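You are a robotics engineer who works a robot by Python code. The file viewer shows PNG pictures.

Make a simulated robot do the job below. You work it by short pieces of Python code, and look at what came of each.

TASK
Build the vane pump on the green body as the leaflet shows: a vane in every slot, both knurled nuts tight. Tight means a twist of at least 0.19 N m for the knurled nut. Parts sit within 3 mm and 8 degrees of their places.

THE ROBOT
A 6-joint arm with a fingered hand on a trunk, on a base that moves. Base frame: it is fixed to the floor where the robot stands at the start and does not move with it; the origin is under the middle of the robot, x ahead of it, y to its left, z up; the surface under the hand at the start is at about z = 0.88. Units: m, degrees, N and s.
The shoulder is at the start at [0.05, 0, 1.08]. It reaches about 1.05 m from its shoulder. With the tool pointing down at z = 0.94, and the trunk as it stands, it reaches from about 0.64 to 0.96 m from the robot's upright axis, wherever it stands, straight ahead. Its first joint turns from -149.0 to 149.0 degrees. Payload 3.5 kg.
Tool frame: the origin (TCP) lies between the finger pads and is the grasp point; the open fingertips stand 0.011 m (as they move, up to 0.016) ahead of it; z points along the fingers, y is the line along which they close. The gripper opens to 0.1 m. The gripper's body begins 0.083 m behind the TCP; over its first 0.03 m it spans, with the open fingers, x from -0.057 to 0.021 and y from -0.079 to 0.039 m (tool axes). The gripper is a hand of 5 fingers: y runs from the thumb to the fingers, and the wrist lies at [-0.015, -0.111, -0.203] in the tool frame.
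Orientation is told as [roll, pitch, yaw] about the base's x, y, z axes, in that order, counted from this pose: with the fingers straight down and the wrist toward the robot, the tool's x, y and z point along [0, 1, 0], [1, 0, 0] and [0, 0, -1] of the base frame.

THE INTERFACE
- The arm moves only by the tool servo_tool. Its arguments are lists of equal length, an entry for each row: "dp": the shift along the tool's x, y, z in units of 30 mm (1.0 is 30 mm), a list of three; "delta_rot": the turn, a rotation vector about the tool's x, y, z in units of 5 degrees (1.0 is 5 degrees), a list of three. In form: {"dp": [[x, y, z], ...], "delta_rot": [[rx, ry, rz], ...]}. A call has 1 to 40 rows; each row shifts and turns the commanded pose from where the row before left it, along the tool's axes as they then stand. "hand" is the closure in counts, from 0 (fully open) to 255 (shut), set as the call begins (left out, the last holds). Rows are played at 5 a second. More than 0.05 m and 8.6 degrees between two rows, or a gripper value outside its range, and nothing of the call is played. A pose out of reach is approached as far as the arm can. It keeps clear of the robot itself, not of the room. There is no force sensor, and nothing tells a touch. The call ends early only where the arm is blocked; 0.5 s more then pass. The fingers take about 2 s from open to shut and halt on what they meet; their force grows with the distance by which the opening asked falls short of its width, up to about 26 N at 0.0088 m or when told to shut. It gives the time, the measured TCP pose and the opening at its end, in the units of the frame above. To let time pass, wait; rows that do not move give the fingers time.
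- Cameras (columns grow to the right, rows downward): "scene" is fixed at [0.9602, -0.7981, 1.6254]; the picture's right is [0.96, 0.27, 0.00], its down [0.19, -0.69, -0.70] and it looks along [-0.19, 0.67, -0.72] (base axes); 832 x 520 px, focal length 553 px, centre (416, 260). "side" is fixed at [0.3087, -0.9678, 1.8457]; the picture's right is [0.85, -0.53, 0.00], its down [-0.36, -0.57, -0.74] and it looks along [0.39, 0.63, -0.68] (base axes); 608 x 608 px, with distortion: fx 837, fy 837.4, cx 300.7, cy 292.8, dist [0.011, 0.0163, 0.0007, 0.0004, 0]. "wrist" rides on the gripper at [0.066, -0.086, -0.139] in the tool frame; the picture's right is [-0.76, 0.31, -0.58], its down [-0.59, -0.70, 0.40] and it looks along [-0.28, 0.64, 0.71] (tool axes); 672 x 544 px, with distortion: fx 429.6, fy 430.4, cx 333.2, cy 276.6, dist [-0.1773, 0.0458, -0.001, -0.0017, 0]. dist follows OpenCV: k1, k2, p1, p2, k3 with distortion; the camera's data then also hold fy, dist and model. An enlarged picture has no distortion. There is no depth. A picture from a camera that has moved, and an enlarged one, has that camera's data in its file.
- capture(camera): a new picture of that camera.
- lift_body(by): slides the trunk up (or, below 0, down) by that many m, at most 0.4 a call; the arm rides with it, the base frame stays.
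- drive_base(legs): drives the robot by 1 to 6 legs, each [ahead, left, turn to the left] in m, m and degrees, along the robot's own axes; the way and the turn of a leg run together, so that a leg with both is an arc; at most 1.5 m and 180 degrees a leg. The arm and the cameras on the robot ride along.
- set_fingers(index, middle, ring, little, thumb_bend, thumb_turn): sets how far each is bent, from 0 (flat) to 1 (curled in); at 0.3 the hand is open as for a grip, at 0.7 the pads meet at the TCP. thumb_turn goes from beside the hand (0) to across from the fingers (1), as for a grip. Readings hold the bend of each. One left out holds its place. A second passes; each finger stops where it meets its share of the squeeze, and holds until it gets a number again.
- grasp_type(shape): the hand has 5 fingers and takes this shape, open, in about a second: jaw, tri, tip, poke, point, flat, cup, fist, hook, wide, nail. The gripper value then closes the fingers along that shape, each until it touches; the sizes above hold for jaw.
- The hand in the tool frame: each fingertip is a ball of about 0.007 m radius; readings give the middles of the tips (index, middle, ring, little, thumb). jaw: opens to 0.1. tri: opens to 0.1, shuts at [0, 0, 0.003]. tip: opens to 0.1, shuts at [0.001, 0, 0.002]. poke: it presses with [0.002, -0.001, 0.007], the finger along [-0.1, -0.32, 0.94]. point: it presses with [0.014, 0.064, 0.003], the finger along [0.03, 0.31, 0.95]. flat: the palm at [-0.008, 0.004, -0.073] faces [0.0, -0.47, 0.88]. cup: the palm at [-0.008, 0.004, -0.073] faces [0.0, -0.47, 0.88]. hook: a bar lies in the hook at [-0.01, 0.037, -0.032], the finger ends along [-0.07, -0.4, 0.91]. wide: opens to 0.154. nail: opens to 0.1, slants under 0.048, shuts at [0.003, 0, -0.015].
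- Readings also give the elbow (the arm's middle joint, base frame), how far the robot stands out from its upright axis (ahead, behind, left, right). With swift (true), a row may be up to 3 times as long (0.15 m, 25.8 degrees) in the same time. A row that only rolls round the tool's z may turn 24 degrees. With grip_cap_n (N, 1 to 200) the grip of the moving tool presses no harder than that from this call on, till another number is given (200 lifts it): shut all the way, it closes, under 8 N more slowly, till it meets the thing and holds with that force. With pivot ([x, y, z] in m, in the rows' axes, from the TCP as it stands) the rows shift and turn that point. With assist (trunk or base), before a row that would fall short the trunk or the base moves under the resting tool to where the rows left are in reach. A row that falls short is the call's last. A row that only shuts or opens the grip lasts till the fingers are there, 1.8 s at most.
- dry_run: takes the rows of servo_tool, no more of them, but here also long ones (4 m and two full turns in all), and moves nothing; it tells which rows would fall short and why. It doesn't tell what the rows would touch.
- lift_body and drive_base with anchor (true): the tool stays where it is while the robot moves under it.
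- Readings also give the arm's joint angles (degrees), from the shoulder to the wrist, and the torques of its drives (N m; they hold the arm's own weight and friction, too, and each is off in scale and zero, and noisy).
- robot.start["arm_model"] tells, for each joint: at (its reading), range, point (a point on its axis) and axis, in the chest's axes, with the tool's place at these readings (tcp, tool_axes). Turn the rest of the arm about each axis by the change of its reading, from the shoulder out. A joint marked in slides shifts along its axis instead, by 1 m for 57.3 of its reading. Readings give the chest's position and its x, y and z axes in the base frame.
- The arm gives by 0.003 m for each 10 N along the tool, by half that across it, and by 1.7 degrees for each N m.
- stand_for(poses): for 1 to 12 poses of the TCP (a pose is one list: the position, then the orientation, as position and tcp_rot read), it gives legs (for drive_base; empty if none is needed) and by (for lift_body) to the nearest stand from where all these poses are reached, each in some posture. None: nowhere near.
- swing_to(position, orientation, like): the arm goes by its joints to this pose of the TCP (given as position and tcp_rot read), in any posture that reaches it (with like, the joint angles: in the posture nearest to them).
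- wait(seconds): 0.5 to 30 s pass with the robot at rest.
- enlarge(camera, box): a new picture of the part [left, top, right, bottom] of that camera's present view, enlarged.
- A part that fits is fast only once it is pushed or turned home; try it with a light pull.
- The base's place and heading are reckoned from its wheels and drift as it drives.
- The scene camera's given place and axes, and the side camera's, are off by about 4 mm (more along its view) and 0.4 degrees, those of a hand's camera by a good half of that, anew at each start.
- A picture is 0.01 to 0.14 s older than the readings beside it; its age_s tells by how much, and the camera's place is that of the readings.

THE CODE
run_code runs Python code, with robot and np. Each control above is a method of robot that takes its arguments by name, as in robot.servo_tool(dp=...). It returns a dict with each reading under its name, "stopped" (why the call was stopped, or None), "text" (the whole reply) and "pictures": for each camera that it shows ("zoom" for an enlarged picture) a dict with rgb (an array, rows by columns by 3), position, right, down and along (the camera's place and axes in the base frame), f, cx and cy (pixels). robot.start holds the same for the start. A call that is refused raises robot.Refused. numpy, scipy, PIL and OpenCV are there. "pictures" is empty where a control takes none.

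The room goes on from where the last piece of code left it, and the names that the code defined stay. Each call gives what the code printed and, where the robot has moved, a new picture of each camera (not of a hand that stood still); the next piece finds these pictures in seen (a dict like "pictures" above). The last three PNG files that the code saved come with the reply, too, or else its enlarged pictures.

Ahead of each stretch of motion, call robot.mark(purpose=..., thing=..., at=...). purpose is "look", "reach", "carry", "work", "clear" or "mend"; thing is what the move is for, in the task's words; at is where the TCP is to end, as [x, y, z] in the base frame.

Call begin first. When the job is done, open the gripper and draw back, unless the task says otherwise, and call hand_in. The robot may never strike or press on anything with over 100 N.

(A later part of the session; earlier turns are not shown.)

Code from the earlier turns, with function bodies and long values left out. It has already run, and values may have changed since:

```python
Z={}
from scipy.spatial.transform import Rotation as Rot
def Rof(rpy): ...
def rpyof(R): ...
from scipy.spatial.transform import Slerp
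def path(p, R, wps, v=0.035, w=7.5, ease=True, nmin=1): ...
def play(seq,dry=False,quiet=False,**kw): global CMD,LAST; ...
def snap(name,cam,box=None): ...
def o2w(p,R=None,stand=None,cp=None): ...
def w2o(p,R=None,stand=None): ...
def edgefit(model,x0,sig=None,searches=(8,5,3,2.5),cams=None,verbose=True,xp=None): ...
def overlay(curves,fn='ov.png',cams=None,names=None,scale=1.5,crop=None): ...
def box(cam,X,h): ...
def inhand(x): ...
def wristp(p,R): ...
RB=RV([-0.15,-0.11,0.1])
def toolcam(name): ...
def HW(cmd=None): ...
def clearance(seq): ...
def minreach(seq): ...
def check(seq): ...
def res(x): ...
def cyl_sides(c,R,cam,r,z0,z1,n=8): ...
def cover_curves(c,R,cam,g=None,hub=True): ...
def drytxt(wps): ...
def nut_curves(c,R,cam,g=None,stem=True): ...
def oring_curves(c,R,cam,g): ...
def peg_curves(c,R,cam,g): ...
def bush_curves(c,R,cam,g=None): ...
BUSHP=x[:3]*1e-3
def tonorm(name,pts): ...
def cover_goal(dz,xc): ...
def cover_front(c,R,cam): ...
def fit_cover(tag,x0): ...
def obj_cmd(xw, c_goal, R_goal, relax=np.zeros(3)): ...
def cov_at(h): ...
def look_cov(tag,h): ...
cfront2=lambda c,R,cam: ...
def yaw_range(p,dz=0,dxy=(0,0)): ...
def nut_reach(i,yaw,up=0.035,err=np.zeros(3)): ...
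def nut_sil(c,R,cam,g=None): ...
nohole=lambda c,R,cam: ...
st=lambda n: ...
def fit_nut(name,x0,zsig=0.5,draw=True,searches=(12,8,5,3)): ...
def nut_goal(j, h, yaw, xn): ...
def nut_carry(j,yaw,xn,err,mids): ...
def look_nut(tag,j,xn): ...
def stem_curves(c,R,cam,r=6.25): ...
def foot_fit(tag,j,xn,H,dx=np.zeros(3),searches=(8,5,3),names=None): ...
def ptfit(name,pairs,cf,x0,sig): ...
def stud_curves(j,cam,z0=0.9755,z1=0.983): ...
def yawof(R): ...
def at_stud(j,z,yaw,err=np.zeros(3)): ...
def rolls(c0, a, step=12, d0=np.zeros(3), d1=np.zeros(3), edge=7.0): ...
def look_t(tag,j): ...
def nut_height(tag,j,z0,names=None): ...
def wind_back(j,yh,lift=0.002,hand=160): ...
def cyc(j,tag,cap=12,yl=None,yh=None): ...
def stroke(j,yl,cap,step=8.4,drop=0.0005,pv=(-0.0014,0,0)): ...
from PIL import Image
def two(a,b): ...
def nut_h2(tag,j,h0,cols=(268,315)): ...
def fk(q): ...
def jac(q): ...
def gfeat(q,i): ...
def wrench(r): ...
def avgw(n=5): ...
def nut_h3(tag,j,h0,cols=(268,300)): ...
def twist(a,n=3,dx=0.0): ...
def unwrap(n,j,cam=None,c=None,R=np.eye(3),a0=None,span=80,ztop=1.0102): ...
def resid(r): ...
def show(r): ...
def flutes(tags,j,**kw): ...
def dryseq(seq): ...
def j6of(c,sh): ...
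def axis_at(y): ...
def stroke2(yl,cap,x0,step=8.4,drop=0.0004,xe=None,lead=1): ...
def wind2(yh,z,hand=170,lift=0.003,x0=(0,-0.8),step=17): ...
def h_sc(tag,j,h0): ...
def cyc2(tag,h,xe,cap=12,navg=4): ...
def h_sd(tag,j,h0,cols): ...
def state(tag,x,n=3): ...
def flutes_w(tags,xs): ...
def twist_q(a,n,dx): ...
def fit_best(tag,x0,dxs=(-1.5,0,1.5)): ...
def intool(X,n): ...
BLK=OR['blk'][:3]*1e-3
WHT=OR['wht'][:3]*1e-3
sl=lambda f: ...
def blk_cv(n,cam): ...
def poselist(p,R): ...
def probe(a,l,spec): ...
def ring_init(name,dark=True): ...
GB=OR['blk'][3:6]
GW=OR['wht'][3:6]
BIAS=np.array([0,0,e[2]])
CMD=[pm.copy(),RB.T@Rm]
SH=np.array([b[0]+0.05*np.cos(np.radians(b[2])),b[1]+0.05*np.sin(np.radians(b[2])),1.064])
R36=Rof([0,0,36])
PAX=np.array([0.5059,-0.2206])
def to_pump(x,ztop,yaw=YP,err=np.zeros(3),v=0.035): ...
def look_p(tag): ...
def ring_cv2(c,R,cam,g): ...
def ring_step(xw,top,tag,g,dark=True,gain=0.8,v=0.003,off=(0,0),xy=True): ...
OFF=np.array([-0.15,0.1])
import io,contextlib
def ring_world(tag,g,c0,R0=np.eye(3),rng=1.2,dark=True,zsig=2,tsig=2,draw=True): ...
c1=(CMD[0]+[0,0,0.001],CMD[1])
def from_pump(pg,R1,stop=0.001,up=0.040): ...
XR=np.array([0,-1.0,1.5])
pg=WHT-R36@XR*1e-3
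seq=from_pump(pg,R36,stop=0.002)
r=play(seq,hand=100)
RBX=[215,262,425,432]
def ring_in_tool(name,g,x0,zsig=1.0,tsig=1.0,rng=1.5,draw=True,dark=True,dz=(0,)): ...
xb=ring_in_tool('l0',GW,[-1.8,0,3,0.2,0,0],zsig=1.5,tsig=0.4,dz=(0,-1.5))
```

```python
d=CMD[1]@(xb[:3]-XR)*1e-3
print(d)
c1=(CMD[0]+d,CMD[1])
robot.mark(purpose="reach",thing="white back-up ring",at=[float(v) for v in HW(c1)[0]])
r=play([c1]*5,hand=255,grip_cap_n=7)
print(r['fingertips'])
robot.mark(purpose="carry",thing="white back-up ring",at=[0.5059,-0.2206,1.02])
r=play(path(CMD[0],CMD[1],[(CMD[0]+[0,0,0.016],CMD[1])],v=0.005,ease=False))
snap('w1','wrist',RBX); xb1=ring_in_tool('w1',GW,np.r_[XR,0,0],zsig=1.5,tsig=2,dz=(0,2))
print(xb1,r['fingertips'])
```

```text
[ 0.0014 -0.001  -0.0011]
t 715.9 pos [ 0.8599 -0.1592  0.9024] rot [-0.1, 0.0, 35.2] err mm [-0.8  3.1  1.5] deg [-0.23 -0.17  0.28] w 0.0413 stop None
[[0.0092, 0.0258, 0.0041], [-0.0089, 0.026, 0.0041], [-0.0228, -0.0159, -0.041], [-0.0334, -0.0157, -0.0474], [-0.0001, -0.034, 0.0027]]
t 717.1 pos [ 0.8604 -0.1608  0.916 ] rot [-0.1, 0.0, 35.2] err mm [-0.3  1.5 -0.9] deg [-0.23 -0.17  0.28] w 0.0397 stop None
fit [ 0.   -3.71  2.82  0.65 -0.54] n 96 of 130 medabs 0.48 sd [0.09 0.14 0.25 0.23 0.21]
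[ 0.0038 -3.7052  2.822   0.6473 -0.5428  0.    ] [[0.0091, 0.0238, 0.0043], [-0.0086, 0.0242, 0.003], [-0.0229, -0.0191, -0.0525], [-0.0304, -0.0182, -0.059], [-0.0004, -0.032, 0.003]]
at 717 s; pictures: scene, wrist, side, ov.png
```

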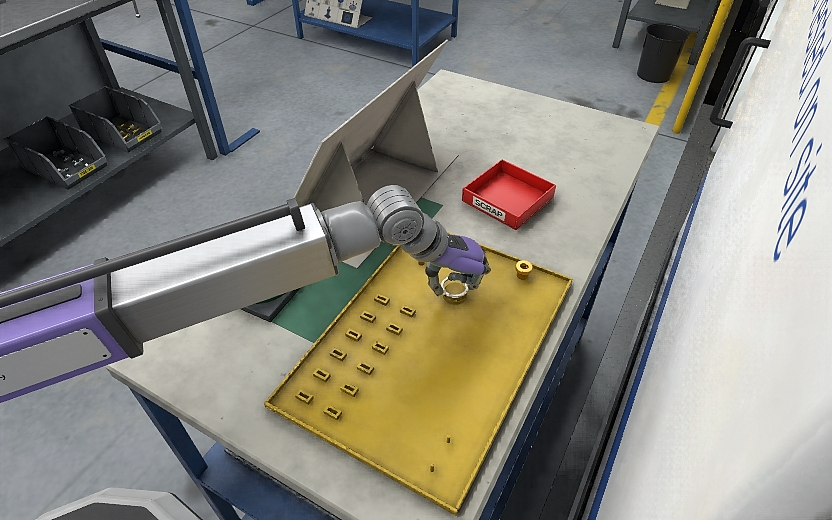

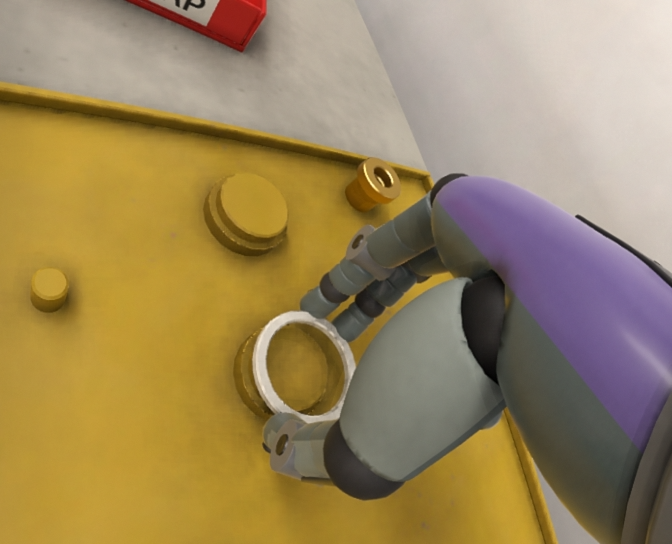

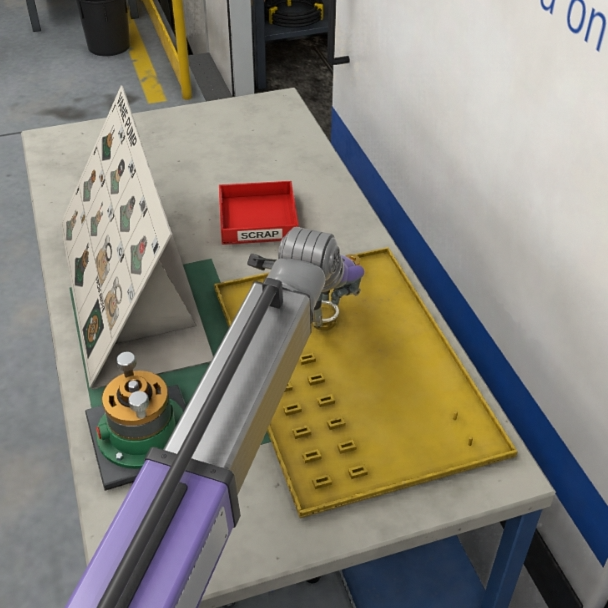

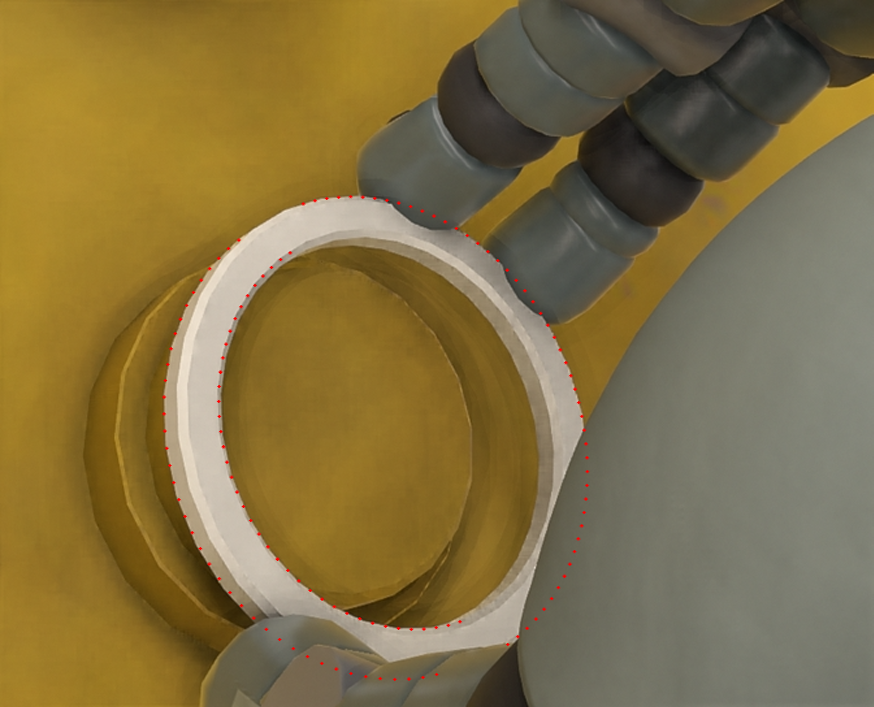

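```python
xb=xb1
seq,p=to_pump(xb,1.0102+0.006+0.004)
r=play(seq);show(r)
look_p('w2');xb2=ring_in_tool('w2',GW,xb,zsig=1.5,tsig=2,draw=False)
H=HW();c0=H[0]+H[1]@(xb2[:3]*1e-3);print(c0)
xw=ring_world('w2',GW,c0+np.array([-1.1,0.5,1.1])*1e-3,H[1]@inhand(xb2)[1])
```

```text
16 (np.float64(0.04662318401195556), (4, 0)) 0.5053984175247898
t 721.3 pos [ 0.5153 -0.2148  1.0225] rot [-0.2, -0.2, 3.0] err mm [-1.6 -0.1 -1.2] deg [-0.34 -0.32  0.08] w 0.0401 stop None
721.3 res [ 0.05 -2.11  0.32  0.   -0.04 -0.1 ] F [0.5 1.5 3.3] M [-0.01 -0.08 -0.06] [ 9.1 23.8  4.3] [-8.6 24.2  3. ] [ -0.4 -32.    3. ]
fit [ 0.58 -3.33  2.87  0.29 -0.84] n 95 of 130 medabs 0.46 sd [0.1  0.17 0.3  0.27 0.21]
[ 0.5062 -0.22    1.0202]
fit [ 505.24 -220.62 1021.59   -0.13   -0.04] n 230 of 320 medabs 0.28 sd [0.04 0.08 0.09 0.11 0.18]
ring vs axis [-0.66 -0.02] top 1021.59 tilt [-0.1 -0. ]
at 721 s; pictures: scene, wrist, side, ov.png
```

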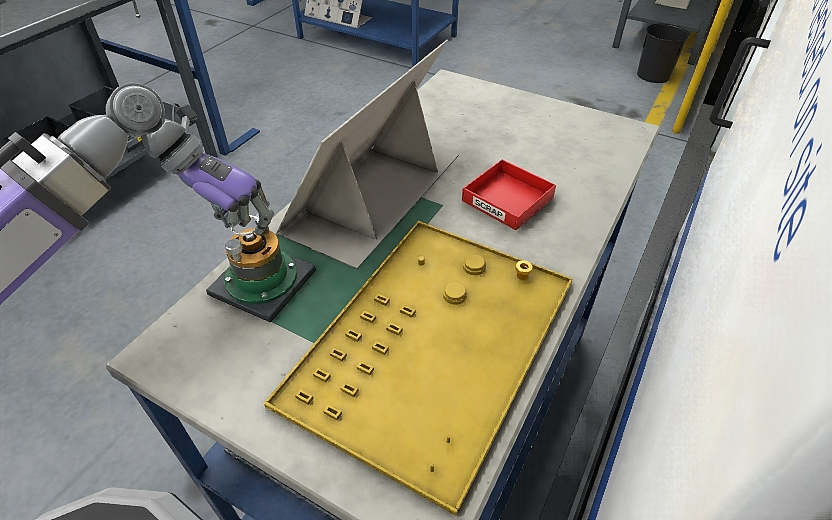

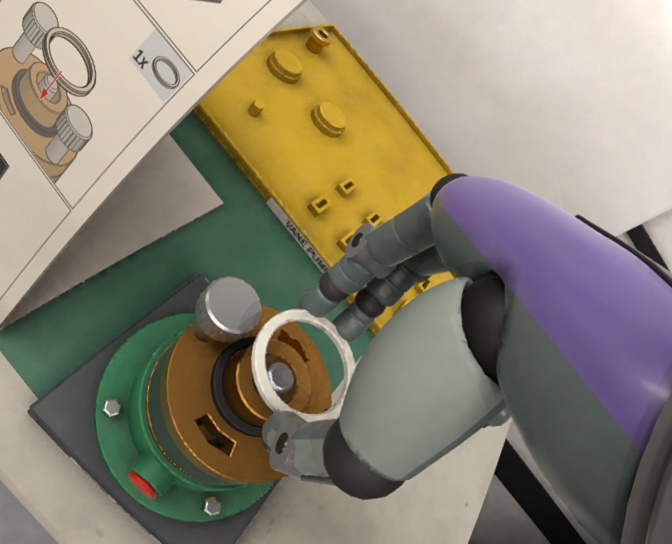

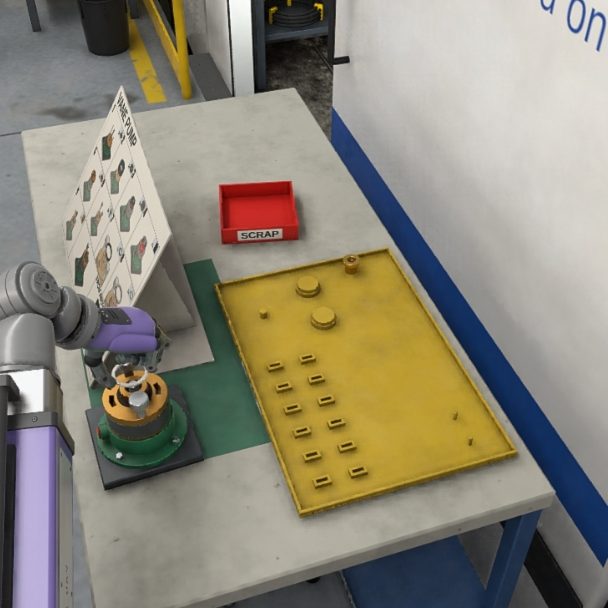

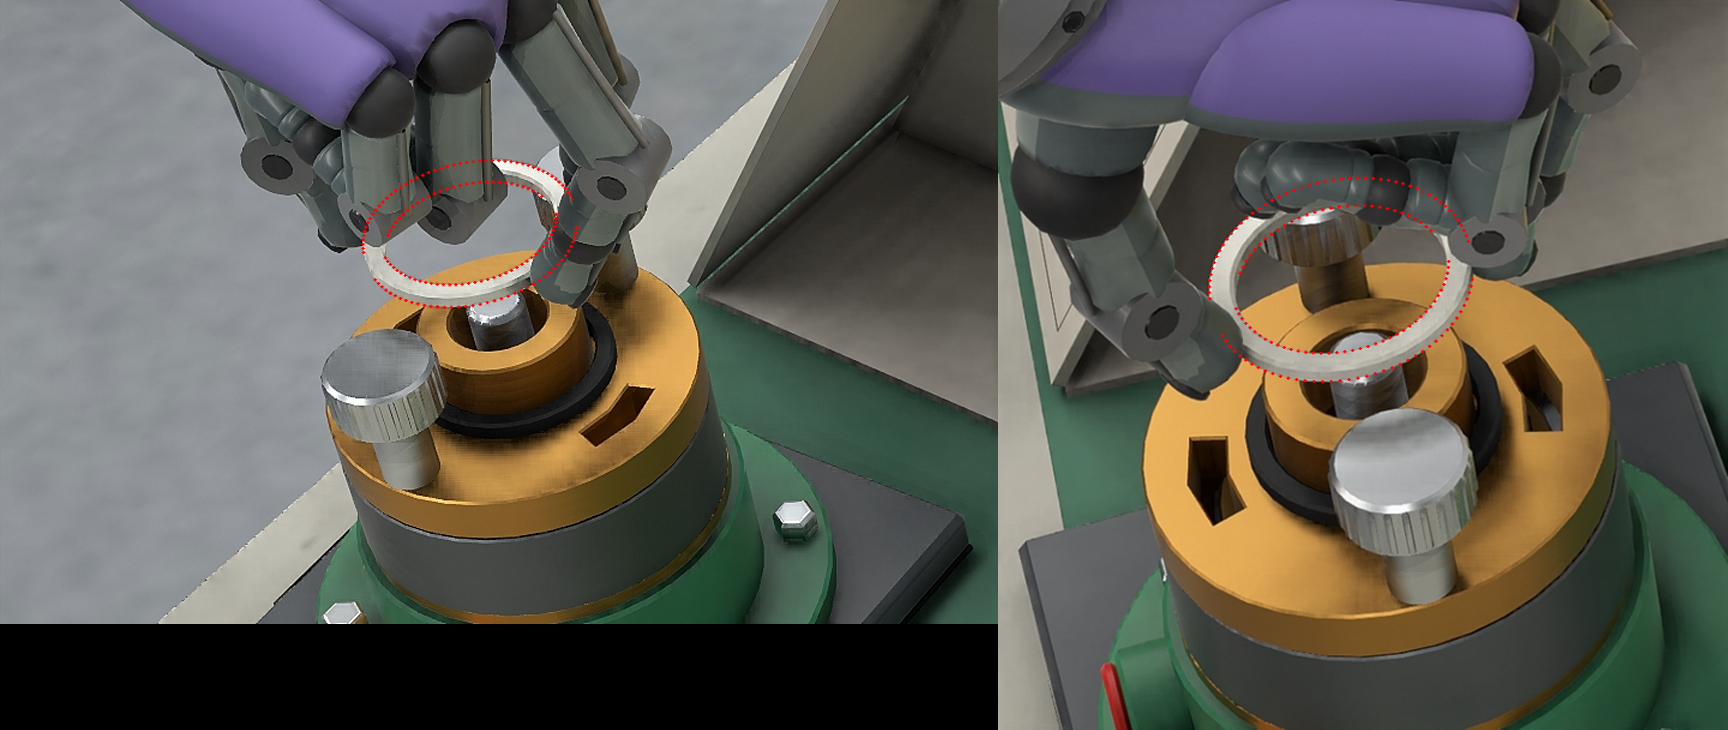

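```python
robot.mark(purpose="carry",thing="white back-up ring",at=[0.515,-0.215,0.987])
xw=ring_step(xw,1006.0,'w3',GW,gain=0.6,v=0.004,off=OFF)
ring_in_tool('w3',GW,xb2,zsig=1.5,tsig=2,draw=False)
```

```text
t 722.6 pos [ 0.5157 -0.2131  1.0053] rot [-0.2, -0.2, 3.0] err mm [-1.5  1.5 -2.8] deg [-0.34 -0.32  0.08] w 0.0401 stop None
722.6 res [ 0.29 -1.72 -0.32  0.04 -0.11 -0.1 ] F [-0.1  1.1  2.9] M [-0.   -0.03 -0.07] [ 9.1 23.8  4.3] [-8.6 24.2  3. ] [ -0.4 -32.    3. ]
fit [ 505.82 -220.33 1004.81   -0.07   -0.11] n 223 of 320 medabs 0.29 sd [0.04 0.09 0.09 0.12 0.17]
ring vs axis [-0.08  0.27] top 1004.81 tilt [-0.1 -0.1]
fit [ 0.66 -3.48  2.6   0.5  -0.72] n 91 of 130 medabs 0.45 sd [0.1  0.17 0.3  0.26 0.21]
at 723 s; pictures: scene, wrist, side, ov.png
```

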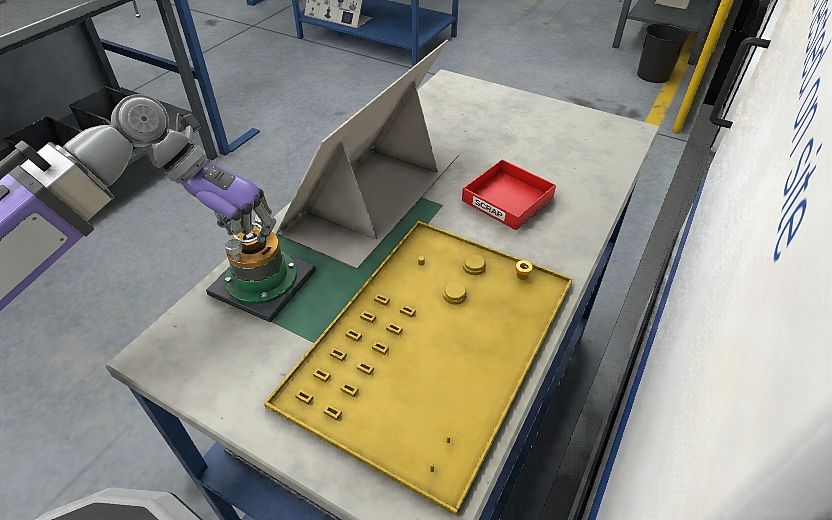

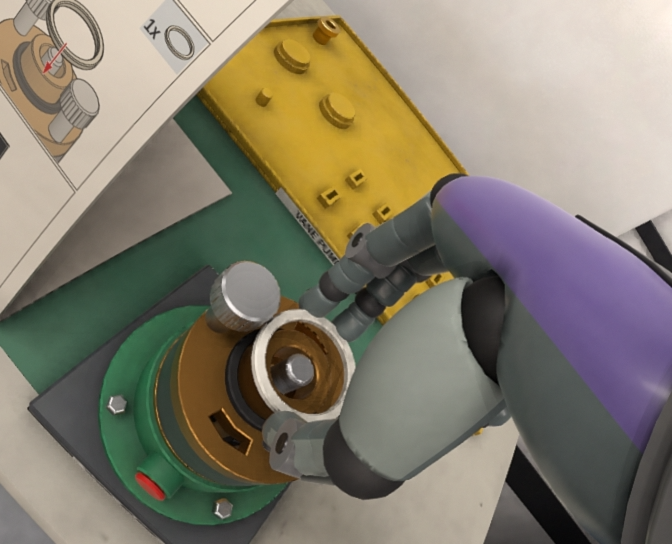

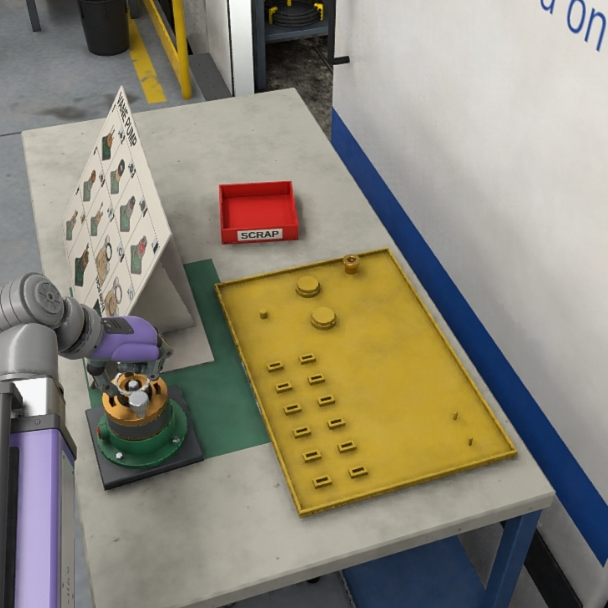

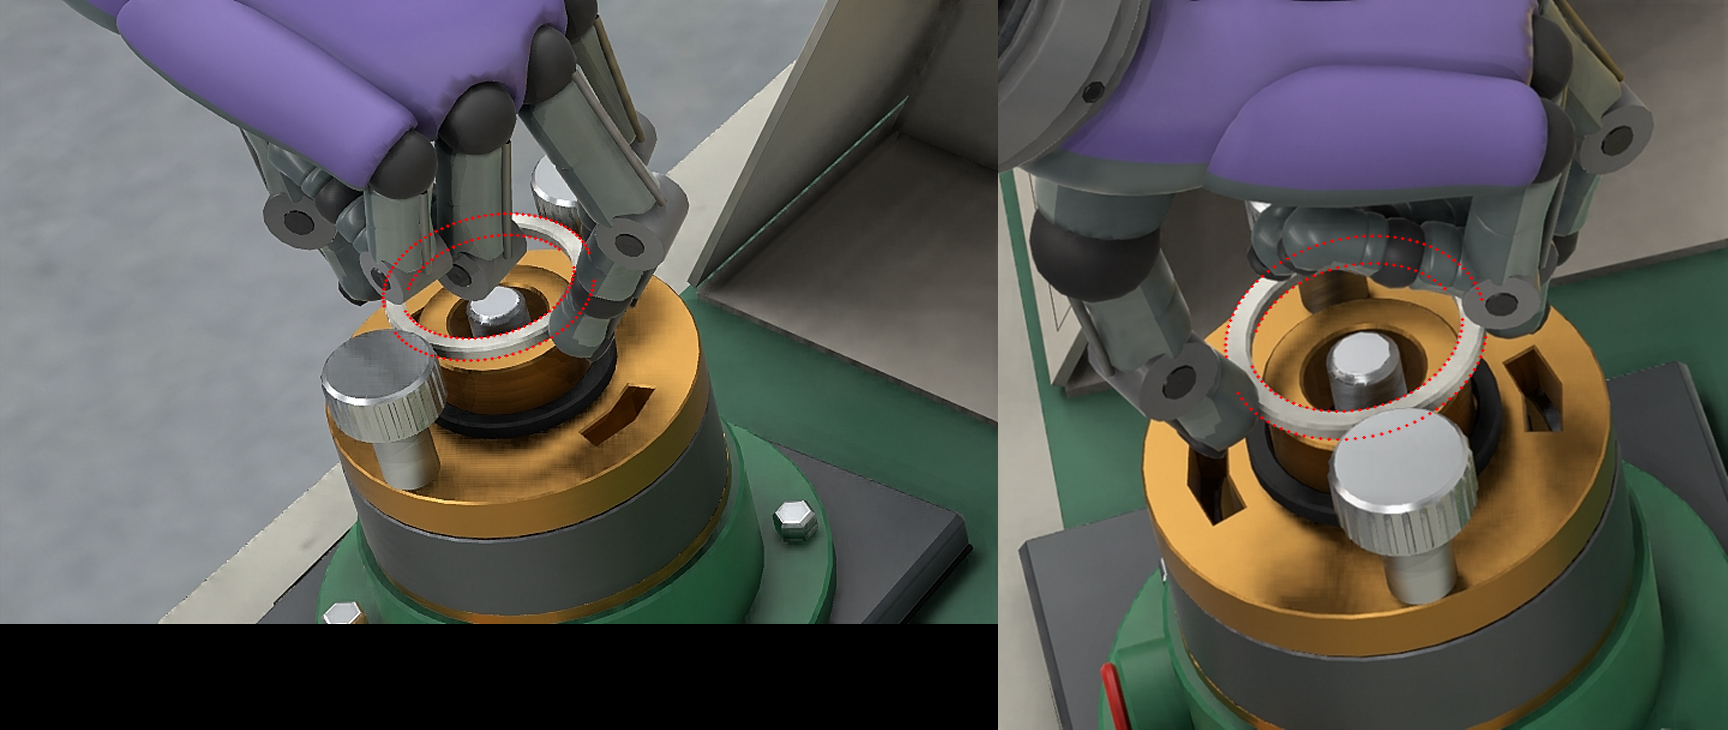

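```python
xw=ring_step(xw,993.0,'w4',GW,gain=0.6,v=0.0025,off=OFF)
ring_in_tool('w4',GW,xb2,zsig=1.5,tsig=2,draw=False)
```

```text
t 724.1 pos [ 0.5164 -0.2159  0.9939] rot [-0.1, -0.3, 3.0] err mm [-0.8 -1.2 -2.4] deg [-0.23 -0.41  0.08] w 0.0401 stop None
724.1 res [-0.33 -1.25 -0.63 -0.02  0.03 -0.06] F [-0.1  0.4  1.8] M [-0.07  0.02 -0.09] [ 9.1 23.8  4.3] [-8.6 24.2  3. ] [ -0.4 -32.    3. ]
fit [ 506.33 -220.76  992.18    0.04   -0.43] n 186 of 320 medabs 0.31 sd [0.04 0.09 0.09 0.14 0.18]
ring vs axis [ 0.43 -0.16] top 992.18 tilt [ 0.  -0.4]
fit [ 0.38 -3.05  3.54 -0.62 -0.59] n 94 of 130 medabs 0.37 sd [0.08 0.11 0.2  0.21 0.21]
at 724 s; pictures: scene, wrist, side, ov.png
```

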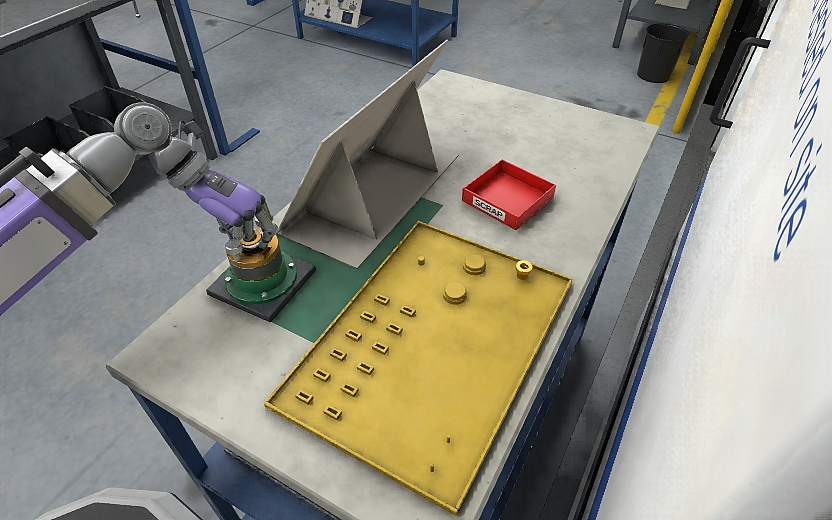

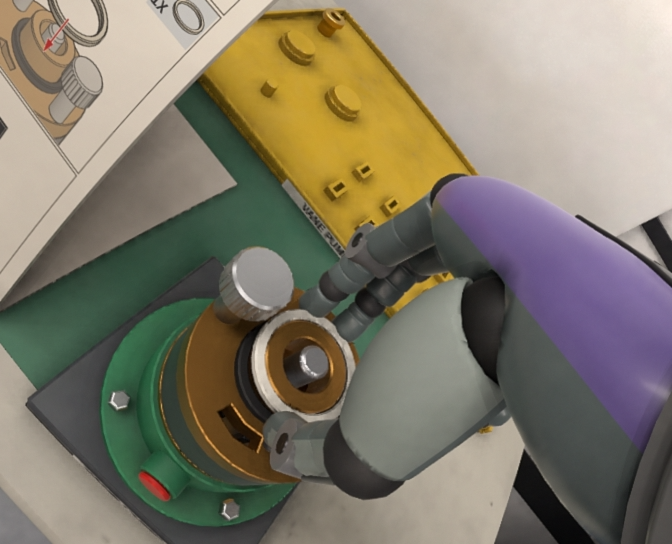

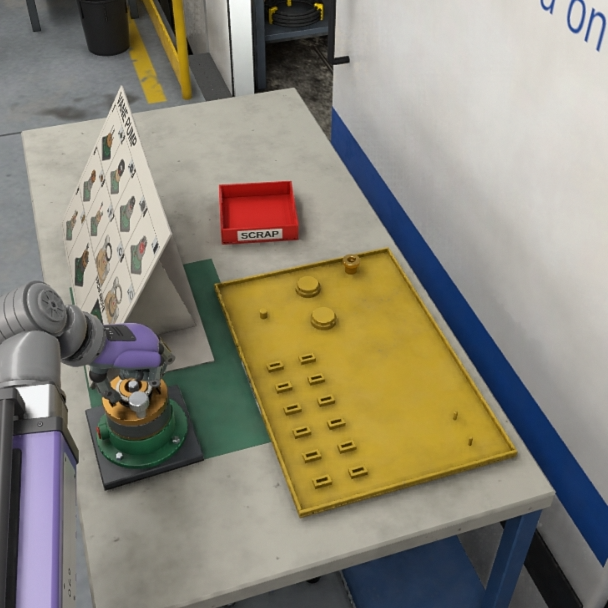

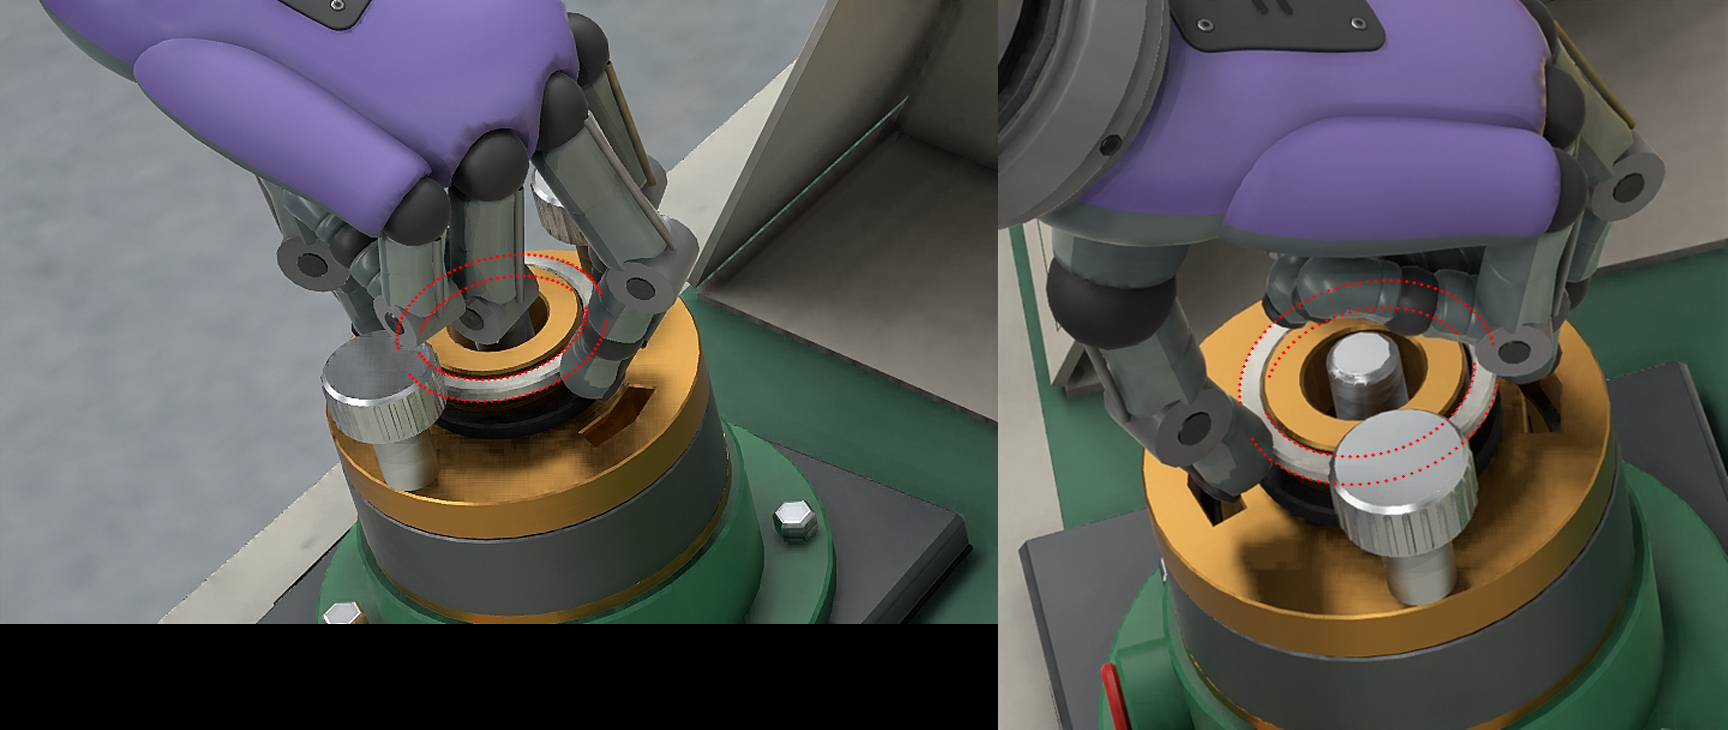

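```python
xw=ring_step(xw,984.6,'w5',GW,gain=0.5,v=0.0025,off=OFF)
ring_in_tool('w5',GW,xb2,zsig=1.5,tsig=2,draw=False)
```

```text
t 725.4 pos [ 0.5162 -0.2142  0.9877] rot [0.1, -0.2, 3.0] err mm [-0.7  0.4 -1. ] deg [-0.04 -0.3   0.08] w 0.0401 stop None
725.4 res [-0.35 -1.13 -0.04  0.08 -0.11 -0.03] F [0.3 0.1 1.7] M [-0.02 -0.05  0.01] [ 9.1 23.8  4.3] [-8.6 24.2  3. ] [ -0.4 -32.    3. ]
fit [ 506.33 -220.8   985.42    0.01   -0.33] n 194 of 320 medabs 0.40 sd [0.04 0.09 0.1  0.15 0.18]
ring vs axis [ 0.43 -0.2 ] top 985.42 tilt [ 0.  -0.3]
fit [ 1.28 -4.53  1.01  0.23 -0.94] n 104 of 130 medabs 0.54 sd [0.08 0.11 0.2  0.21 0.21]
at 725 s; pictures: scene, wrist, side, ov.png
```

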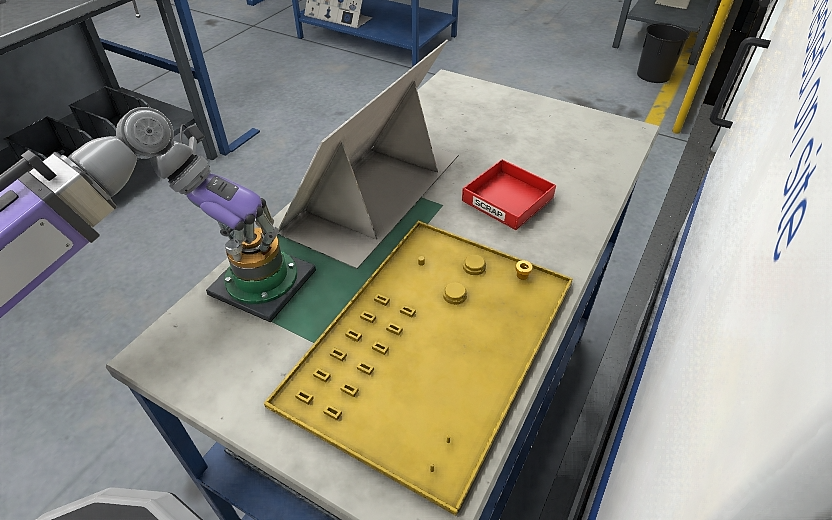

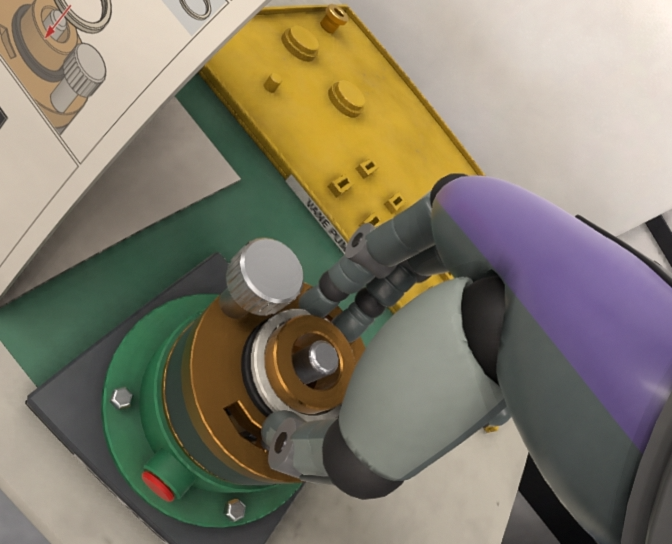

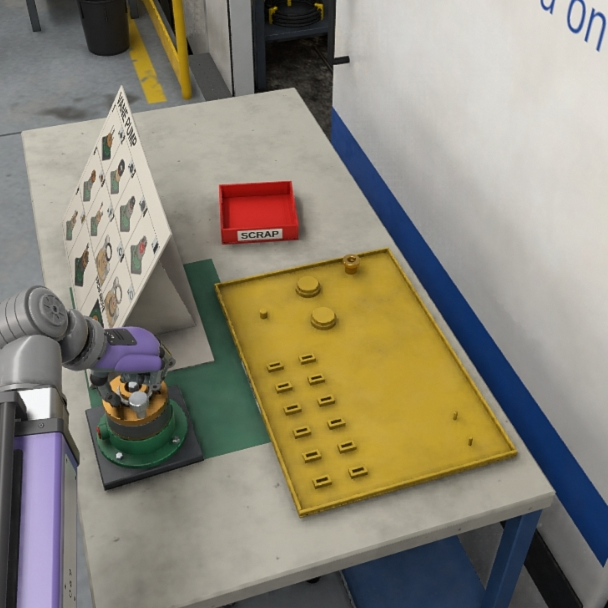

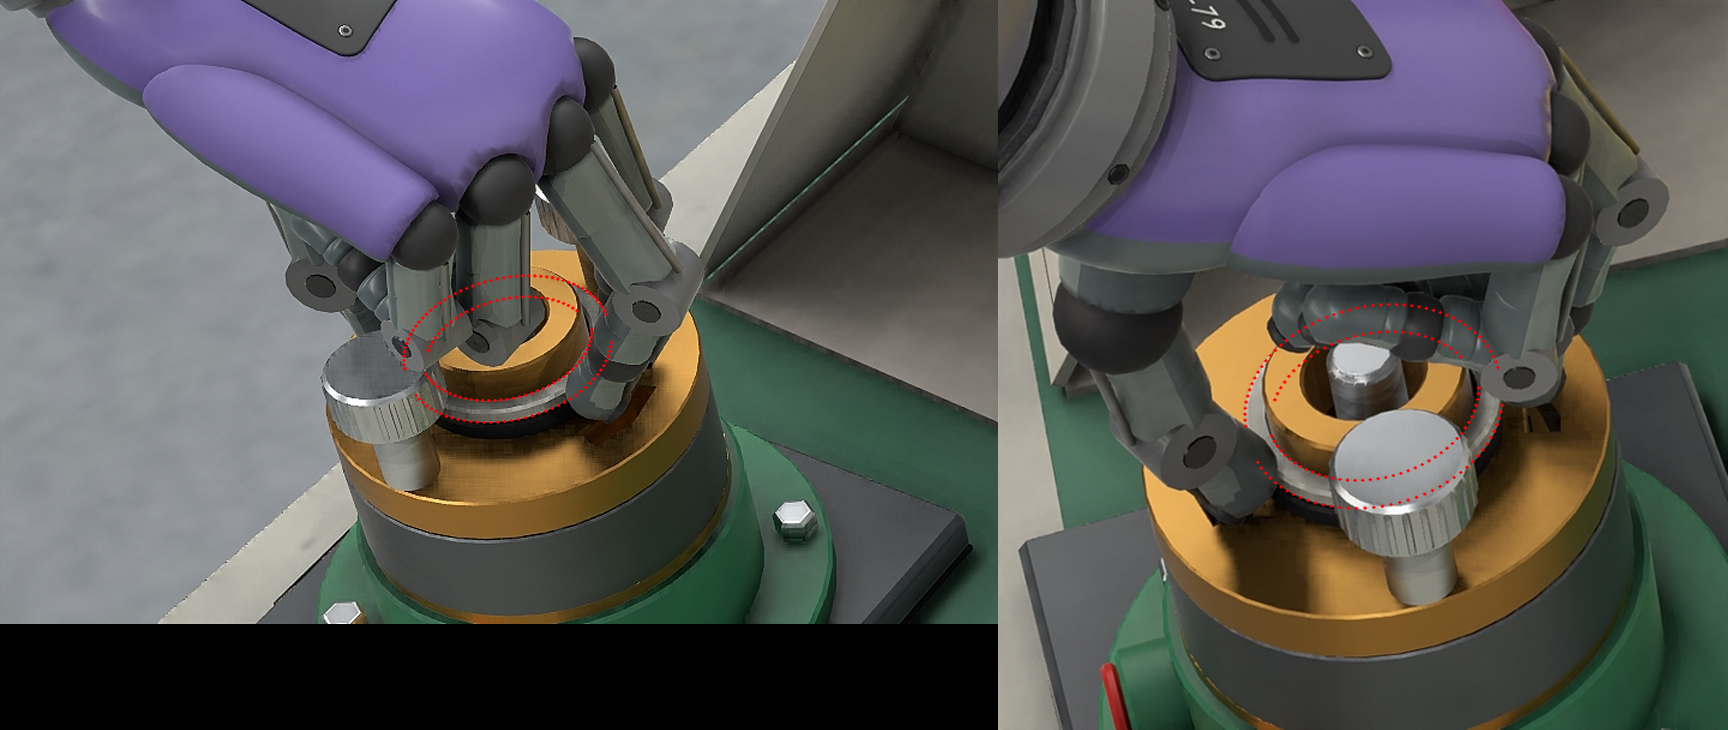

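```python
print(o2w(SH,np.eye(3))[0])
def reachw(p,R):
    po,Ro=w2o(p,R);return minreach([(po-BIAS,RB.T@Ro)])
for pit in[0,4,6,8,10,12,14]:
    row=[]
    for off in[0,6,10]:
        best=min((reachw(BUSHP-Rof([0,-pit,y])@np.array([0,off,1.5])*1e-3,Rof([0,-pit,y])),y) for y in range(20,50,2))
        row.append('%.4f@%d'%best)
    print(pit,row, np.round(Rof([0,-pit,36])[:,2],2))
snap('bs','scene',box('scene',BUSHP,40));snap('bd','side',box('side',BUSHP,51))
from PIL import Image
Image.fromarray(np.hstack([np.array(Image.fromarray(Z[n]['rgb']).resize((int(Z[n]['rgb'].shape[1]*600/Z[n]['rgb'].shape[0]),600))) for n in['bs','bd']])).save('a.png')
```

```text
[ 0.2065 -0.6877  1.064 ]
0 ['0.8548@32', '0.8489@32', '0.8449@32'] [ 0.  0. -1.]
4 ['0.8405@32', '0.8345@32', '0.8306@32'] [ 0.06  0.04 -1.  ]
6 ['0.8336@32', '0.8276@32', '0.8236@32'] [ 0.08  0.06 -0.99]
8 ['0.8268@32', '0.8209@32', '0.8169@34'] [ 0.11  0.08 -0.99]
10 ['0.8202@32', '0.8143@34', '0.8103@34'] [ 0.14  0.1  -0.98]
12 ['0.8138@34', '0.8079@34', '0.8040@34'] [ 0.17  0.12 -0.98]
14 ['0.8076@34', '0.8017@34', '0.7979@34'] [ 0.2   0.14 -0.97]
at 725 s; pictures: a.png
```

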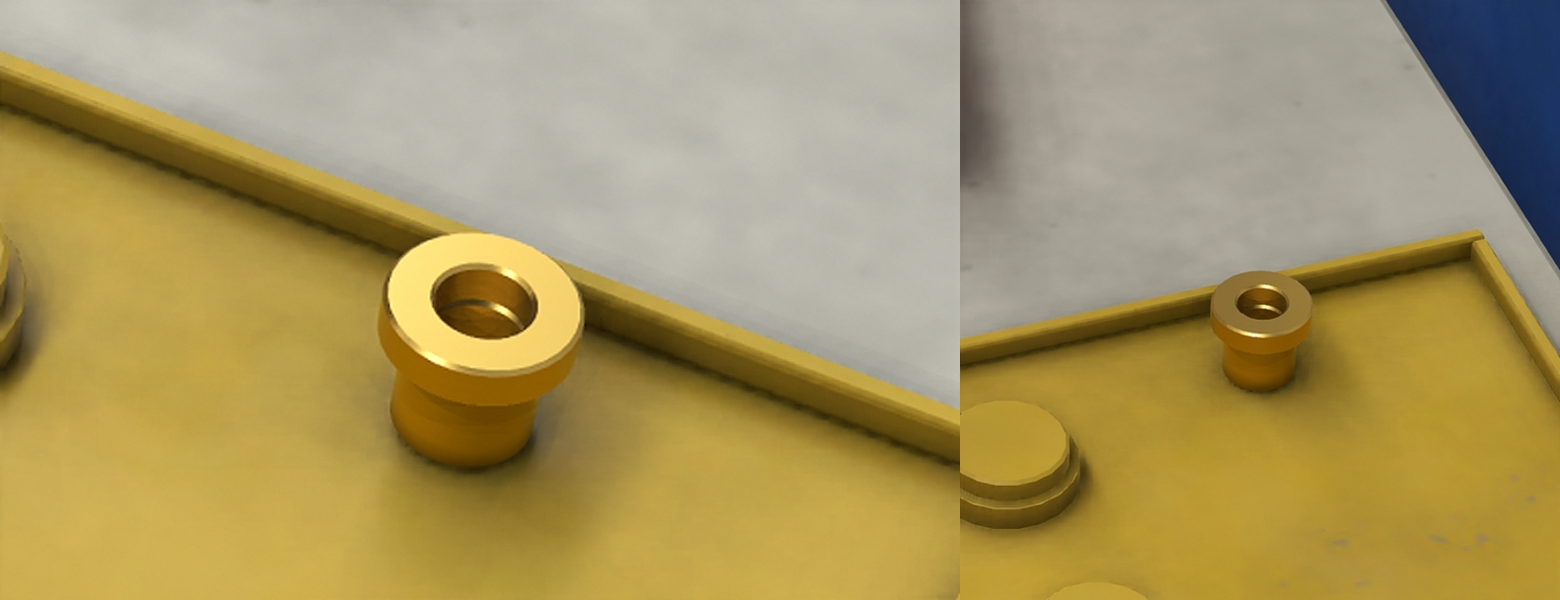

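```python
PB=13.5;RBU=Rof([0,-PB,34]);XM=np.array([0,2.5,3.5])*1e-3
pg=BUSHP-[0,0,0.0037]-RBU@XM
print(pg,[round(reachw(pg+[0,0,h],RBU),4) for h in(0,0.015,0.03)])
for y in(-20,-15,-10,-5,0,4):
    R=Rof([0,-PB,y]);print(y,[round(reachw(np.r_[PAX,z-0.0037]-R@XM,R),4) for z in(1.000,1.008,1.03,1.05)])
th=pg+RBU@np.array([0,-0.0364,0.003]);print('thumb',th,np.linalg.norm(th[:2]-BLK[:2]),BLK)
seq=from_pump(pg,RBU,stop=0.001)
print(max(np.linalg.norm(wristp(p,R)-SH) for p,R in seq))
for p,R in seq:
    pw,Rw=o2w(p+BIAS,RB@R);print(np.round(pw,3),np.round(rpyof(Rw),1), np.round(pw+Rw@np.array([0,-0.0364,0.003]),3))
```

```text
[ 0.9558 -0.0842  0.9105] [np.float64(0.8062), np.float64(0.8067), np.float64(0.8074)]
-20 [np.float64(0.5384), np.float64(0.54), np.float64(0.5452), np.float64(0.5506)]
-15 [np.float64(0.5248), np.float64(0.5265), np.float64(0.5318), np.float64(0.5373)]
-10 [np.float64(0.5114), np.float64(0.5131), np.float64(0.5185), np.float64(0.5242)]
-5 [np.float64(0.4982), np.float64(0.5), np.float64(0.5055), np.float64(0.5114)]
0 [np.float64(0.4855), np.float64(0.4873), np.float64(0.493), np.float64(0.4989)]
4 [np.float64(0.4756), np.float64(0.4775), np.float64(0.4833), np.float64(0.4894)]
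thumb [ 0.927  -0.1036  0.899 ] 0.061074396204796946 [ 0.8692 -0.0839  0.8987]
23 (np.float64(0.05203191914587295), (12, 0)) 0.5003027695856437
0.8064938380726774
[ 0.51  -0.22   0.997] [0. 0. 4.] [ 0.473 -0.223  0.994]
[ 0.51  -0.22   1.007] [0. 0. 4.] [ 0.473 -0.223  1.004]
[ 0.51  -0.22   1.016] [0. 0. 4.] [ 0.473 -0.223  1.013]
[ 0.515 -0.224  1.03 ] [0. 0. 4.] [ 0.478 -0.227  1.027]
[ 0.541 -0.242  1.036] [ 0.1 -0.2  4.5] [ 0.505 -0.245  1.033]
[ 0.568 -0.262  1.036] [ 0.2 -0.7  5.6] [ 0.531 -0.266  1.033]
[ 0.596 -0.279  1.036] [ 0.3 -1.2  6.7] [ 0.56  -0.284  1.032]
[ 0.628 -0.285  1.036] [ 0.5 -2.   8.5] [ 0.592 -0.29   1.031]
[ 0.66  -0.279  1.029] [ 0.7 -3.5 11.8] [ 0.625 -0.287  1.024]
[ 0.691 -0.271  1.019] [ 0.8 -4.9 14.9] [ 0.656 -0.28   1.013]
[ 0.72  -0.26   1.007] [ 0.9 -6.3 18. ] [ 0.686 -0.271  1.   ]
[ 0.749 -0.248  0.997] [ 0.9 -7.8 21.2] [ 0.715 -0.261  0.989]
[ 0.778 -0.234  0.99 ] [ 0.8 -8.7 23.2] [ 0.745 -0.248  0.981]
[ 0.806 -0.216  0.985] [ 0.8 -9.4 24.8] [ 0.774 -0.231  0.976]
[ 0.832 -0.197  0.981] [  0.7 -10.1  26.3] [ 0.801 -0.212  0.972]
[ 0.858 -0.176  0.977] [  0.6 -10.8  27.7] [ 0.827 -0.192  0.967]
[ 0.883 -0.154  0.973] [  0.5 -11.4  29.3] [ 0.852 -0.171  0.963]
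[ 0.907 -0.132  0.967] [  0.3 -12.1  30.9] [ 0.877 -0.15   0.957]
[ 0.93  -0.11   0.959] [  0.1 -12.9  32.7] [ 0.9   -0.128  0.948]
[ 0.95  -0.09   0.943] [  0.  -13.5  34. ] [ 0.921 -0.109  0.931]
[ 0.956 -0.084  0.921] [  0.  -13.5  34. ] [ 0.927 -0.104  0.91 ]
[ 0.956 -0.084  0.911] [  0.  -13.5  34. ] [ 0.927 -0.104  0.9  ]
[ 0.956 -0.084  0.911] [  0.  -13.5  34. ] [ 0.927 -0.104  0.9  ]
at 725 s; pictures: scene, wrist, side
```

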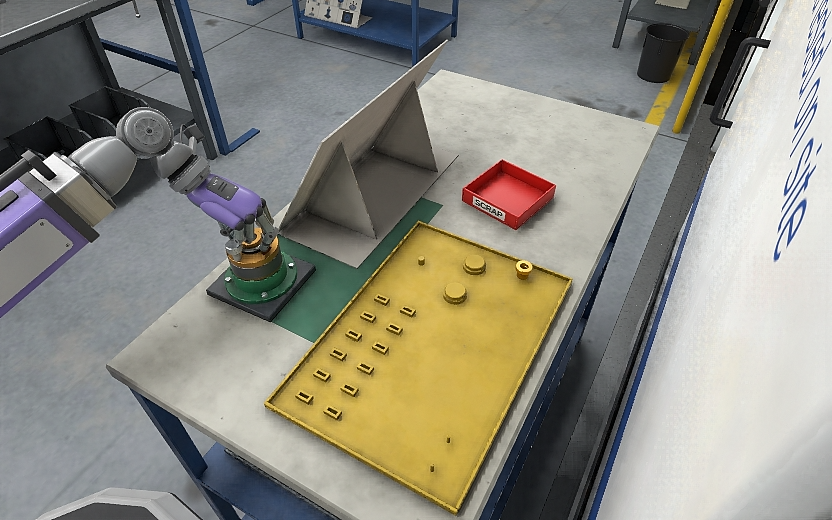

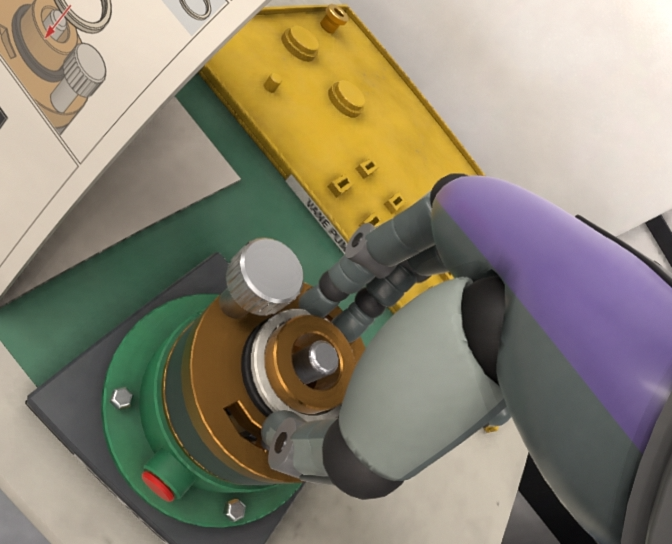

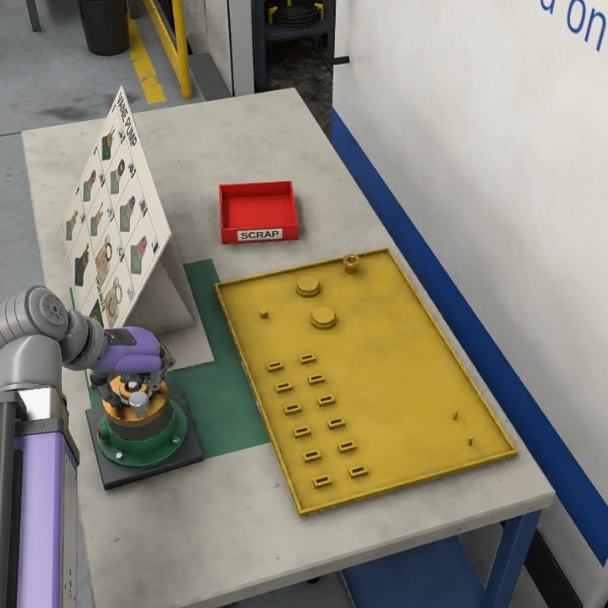

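```python
robot.mark(purpose="clear",thing="white back-up ring",at=[float(v) for v in HW()[0]])
r=play([tuple(CMD)]*2,hand=110);print(r['fingertips'])
look_p('w6');xw6=ring_world('w6',GW,np.r_[PAX,0.984],zsig=2)
```

```text
t 727.0 pos [ 0.5161 -0.214   0.9879] rot [0.0, -0.2, 3.0] err mm [-0.8  0.6 -0.8] deg [-0.14 -0.31  0.08] w 0.057 stop None
[[0.0094, 0.0357, 0.0035], [-0.0084, 0.0351, 0.003], [-0.0243, -0.0175, -0.0415], [-0.0328, -0.0155, -0.0509], [-0.0002, -0.037, 0.003]]
fit [ 506.4  -220.56  983.99    0.53   -0.08] n 237 of 320 medabs 0.48 sd [0.04 0.08 0.09 0.16 0.2 ]
ring vs axis [0.5  0.04] top 983.99 tilt [ 0.5 -0.1]
at 727 s; pictures: scene, wrist, side, ov.png
```

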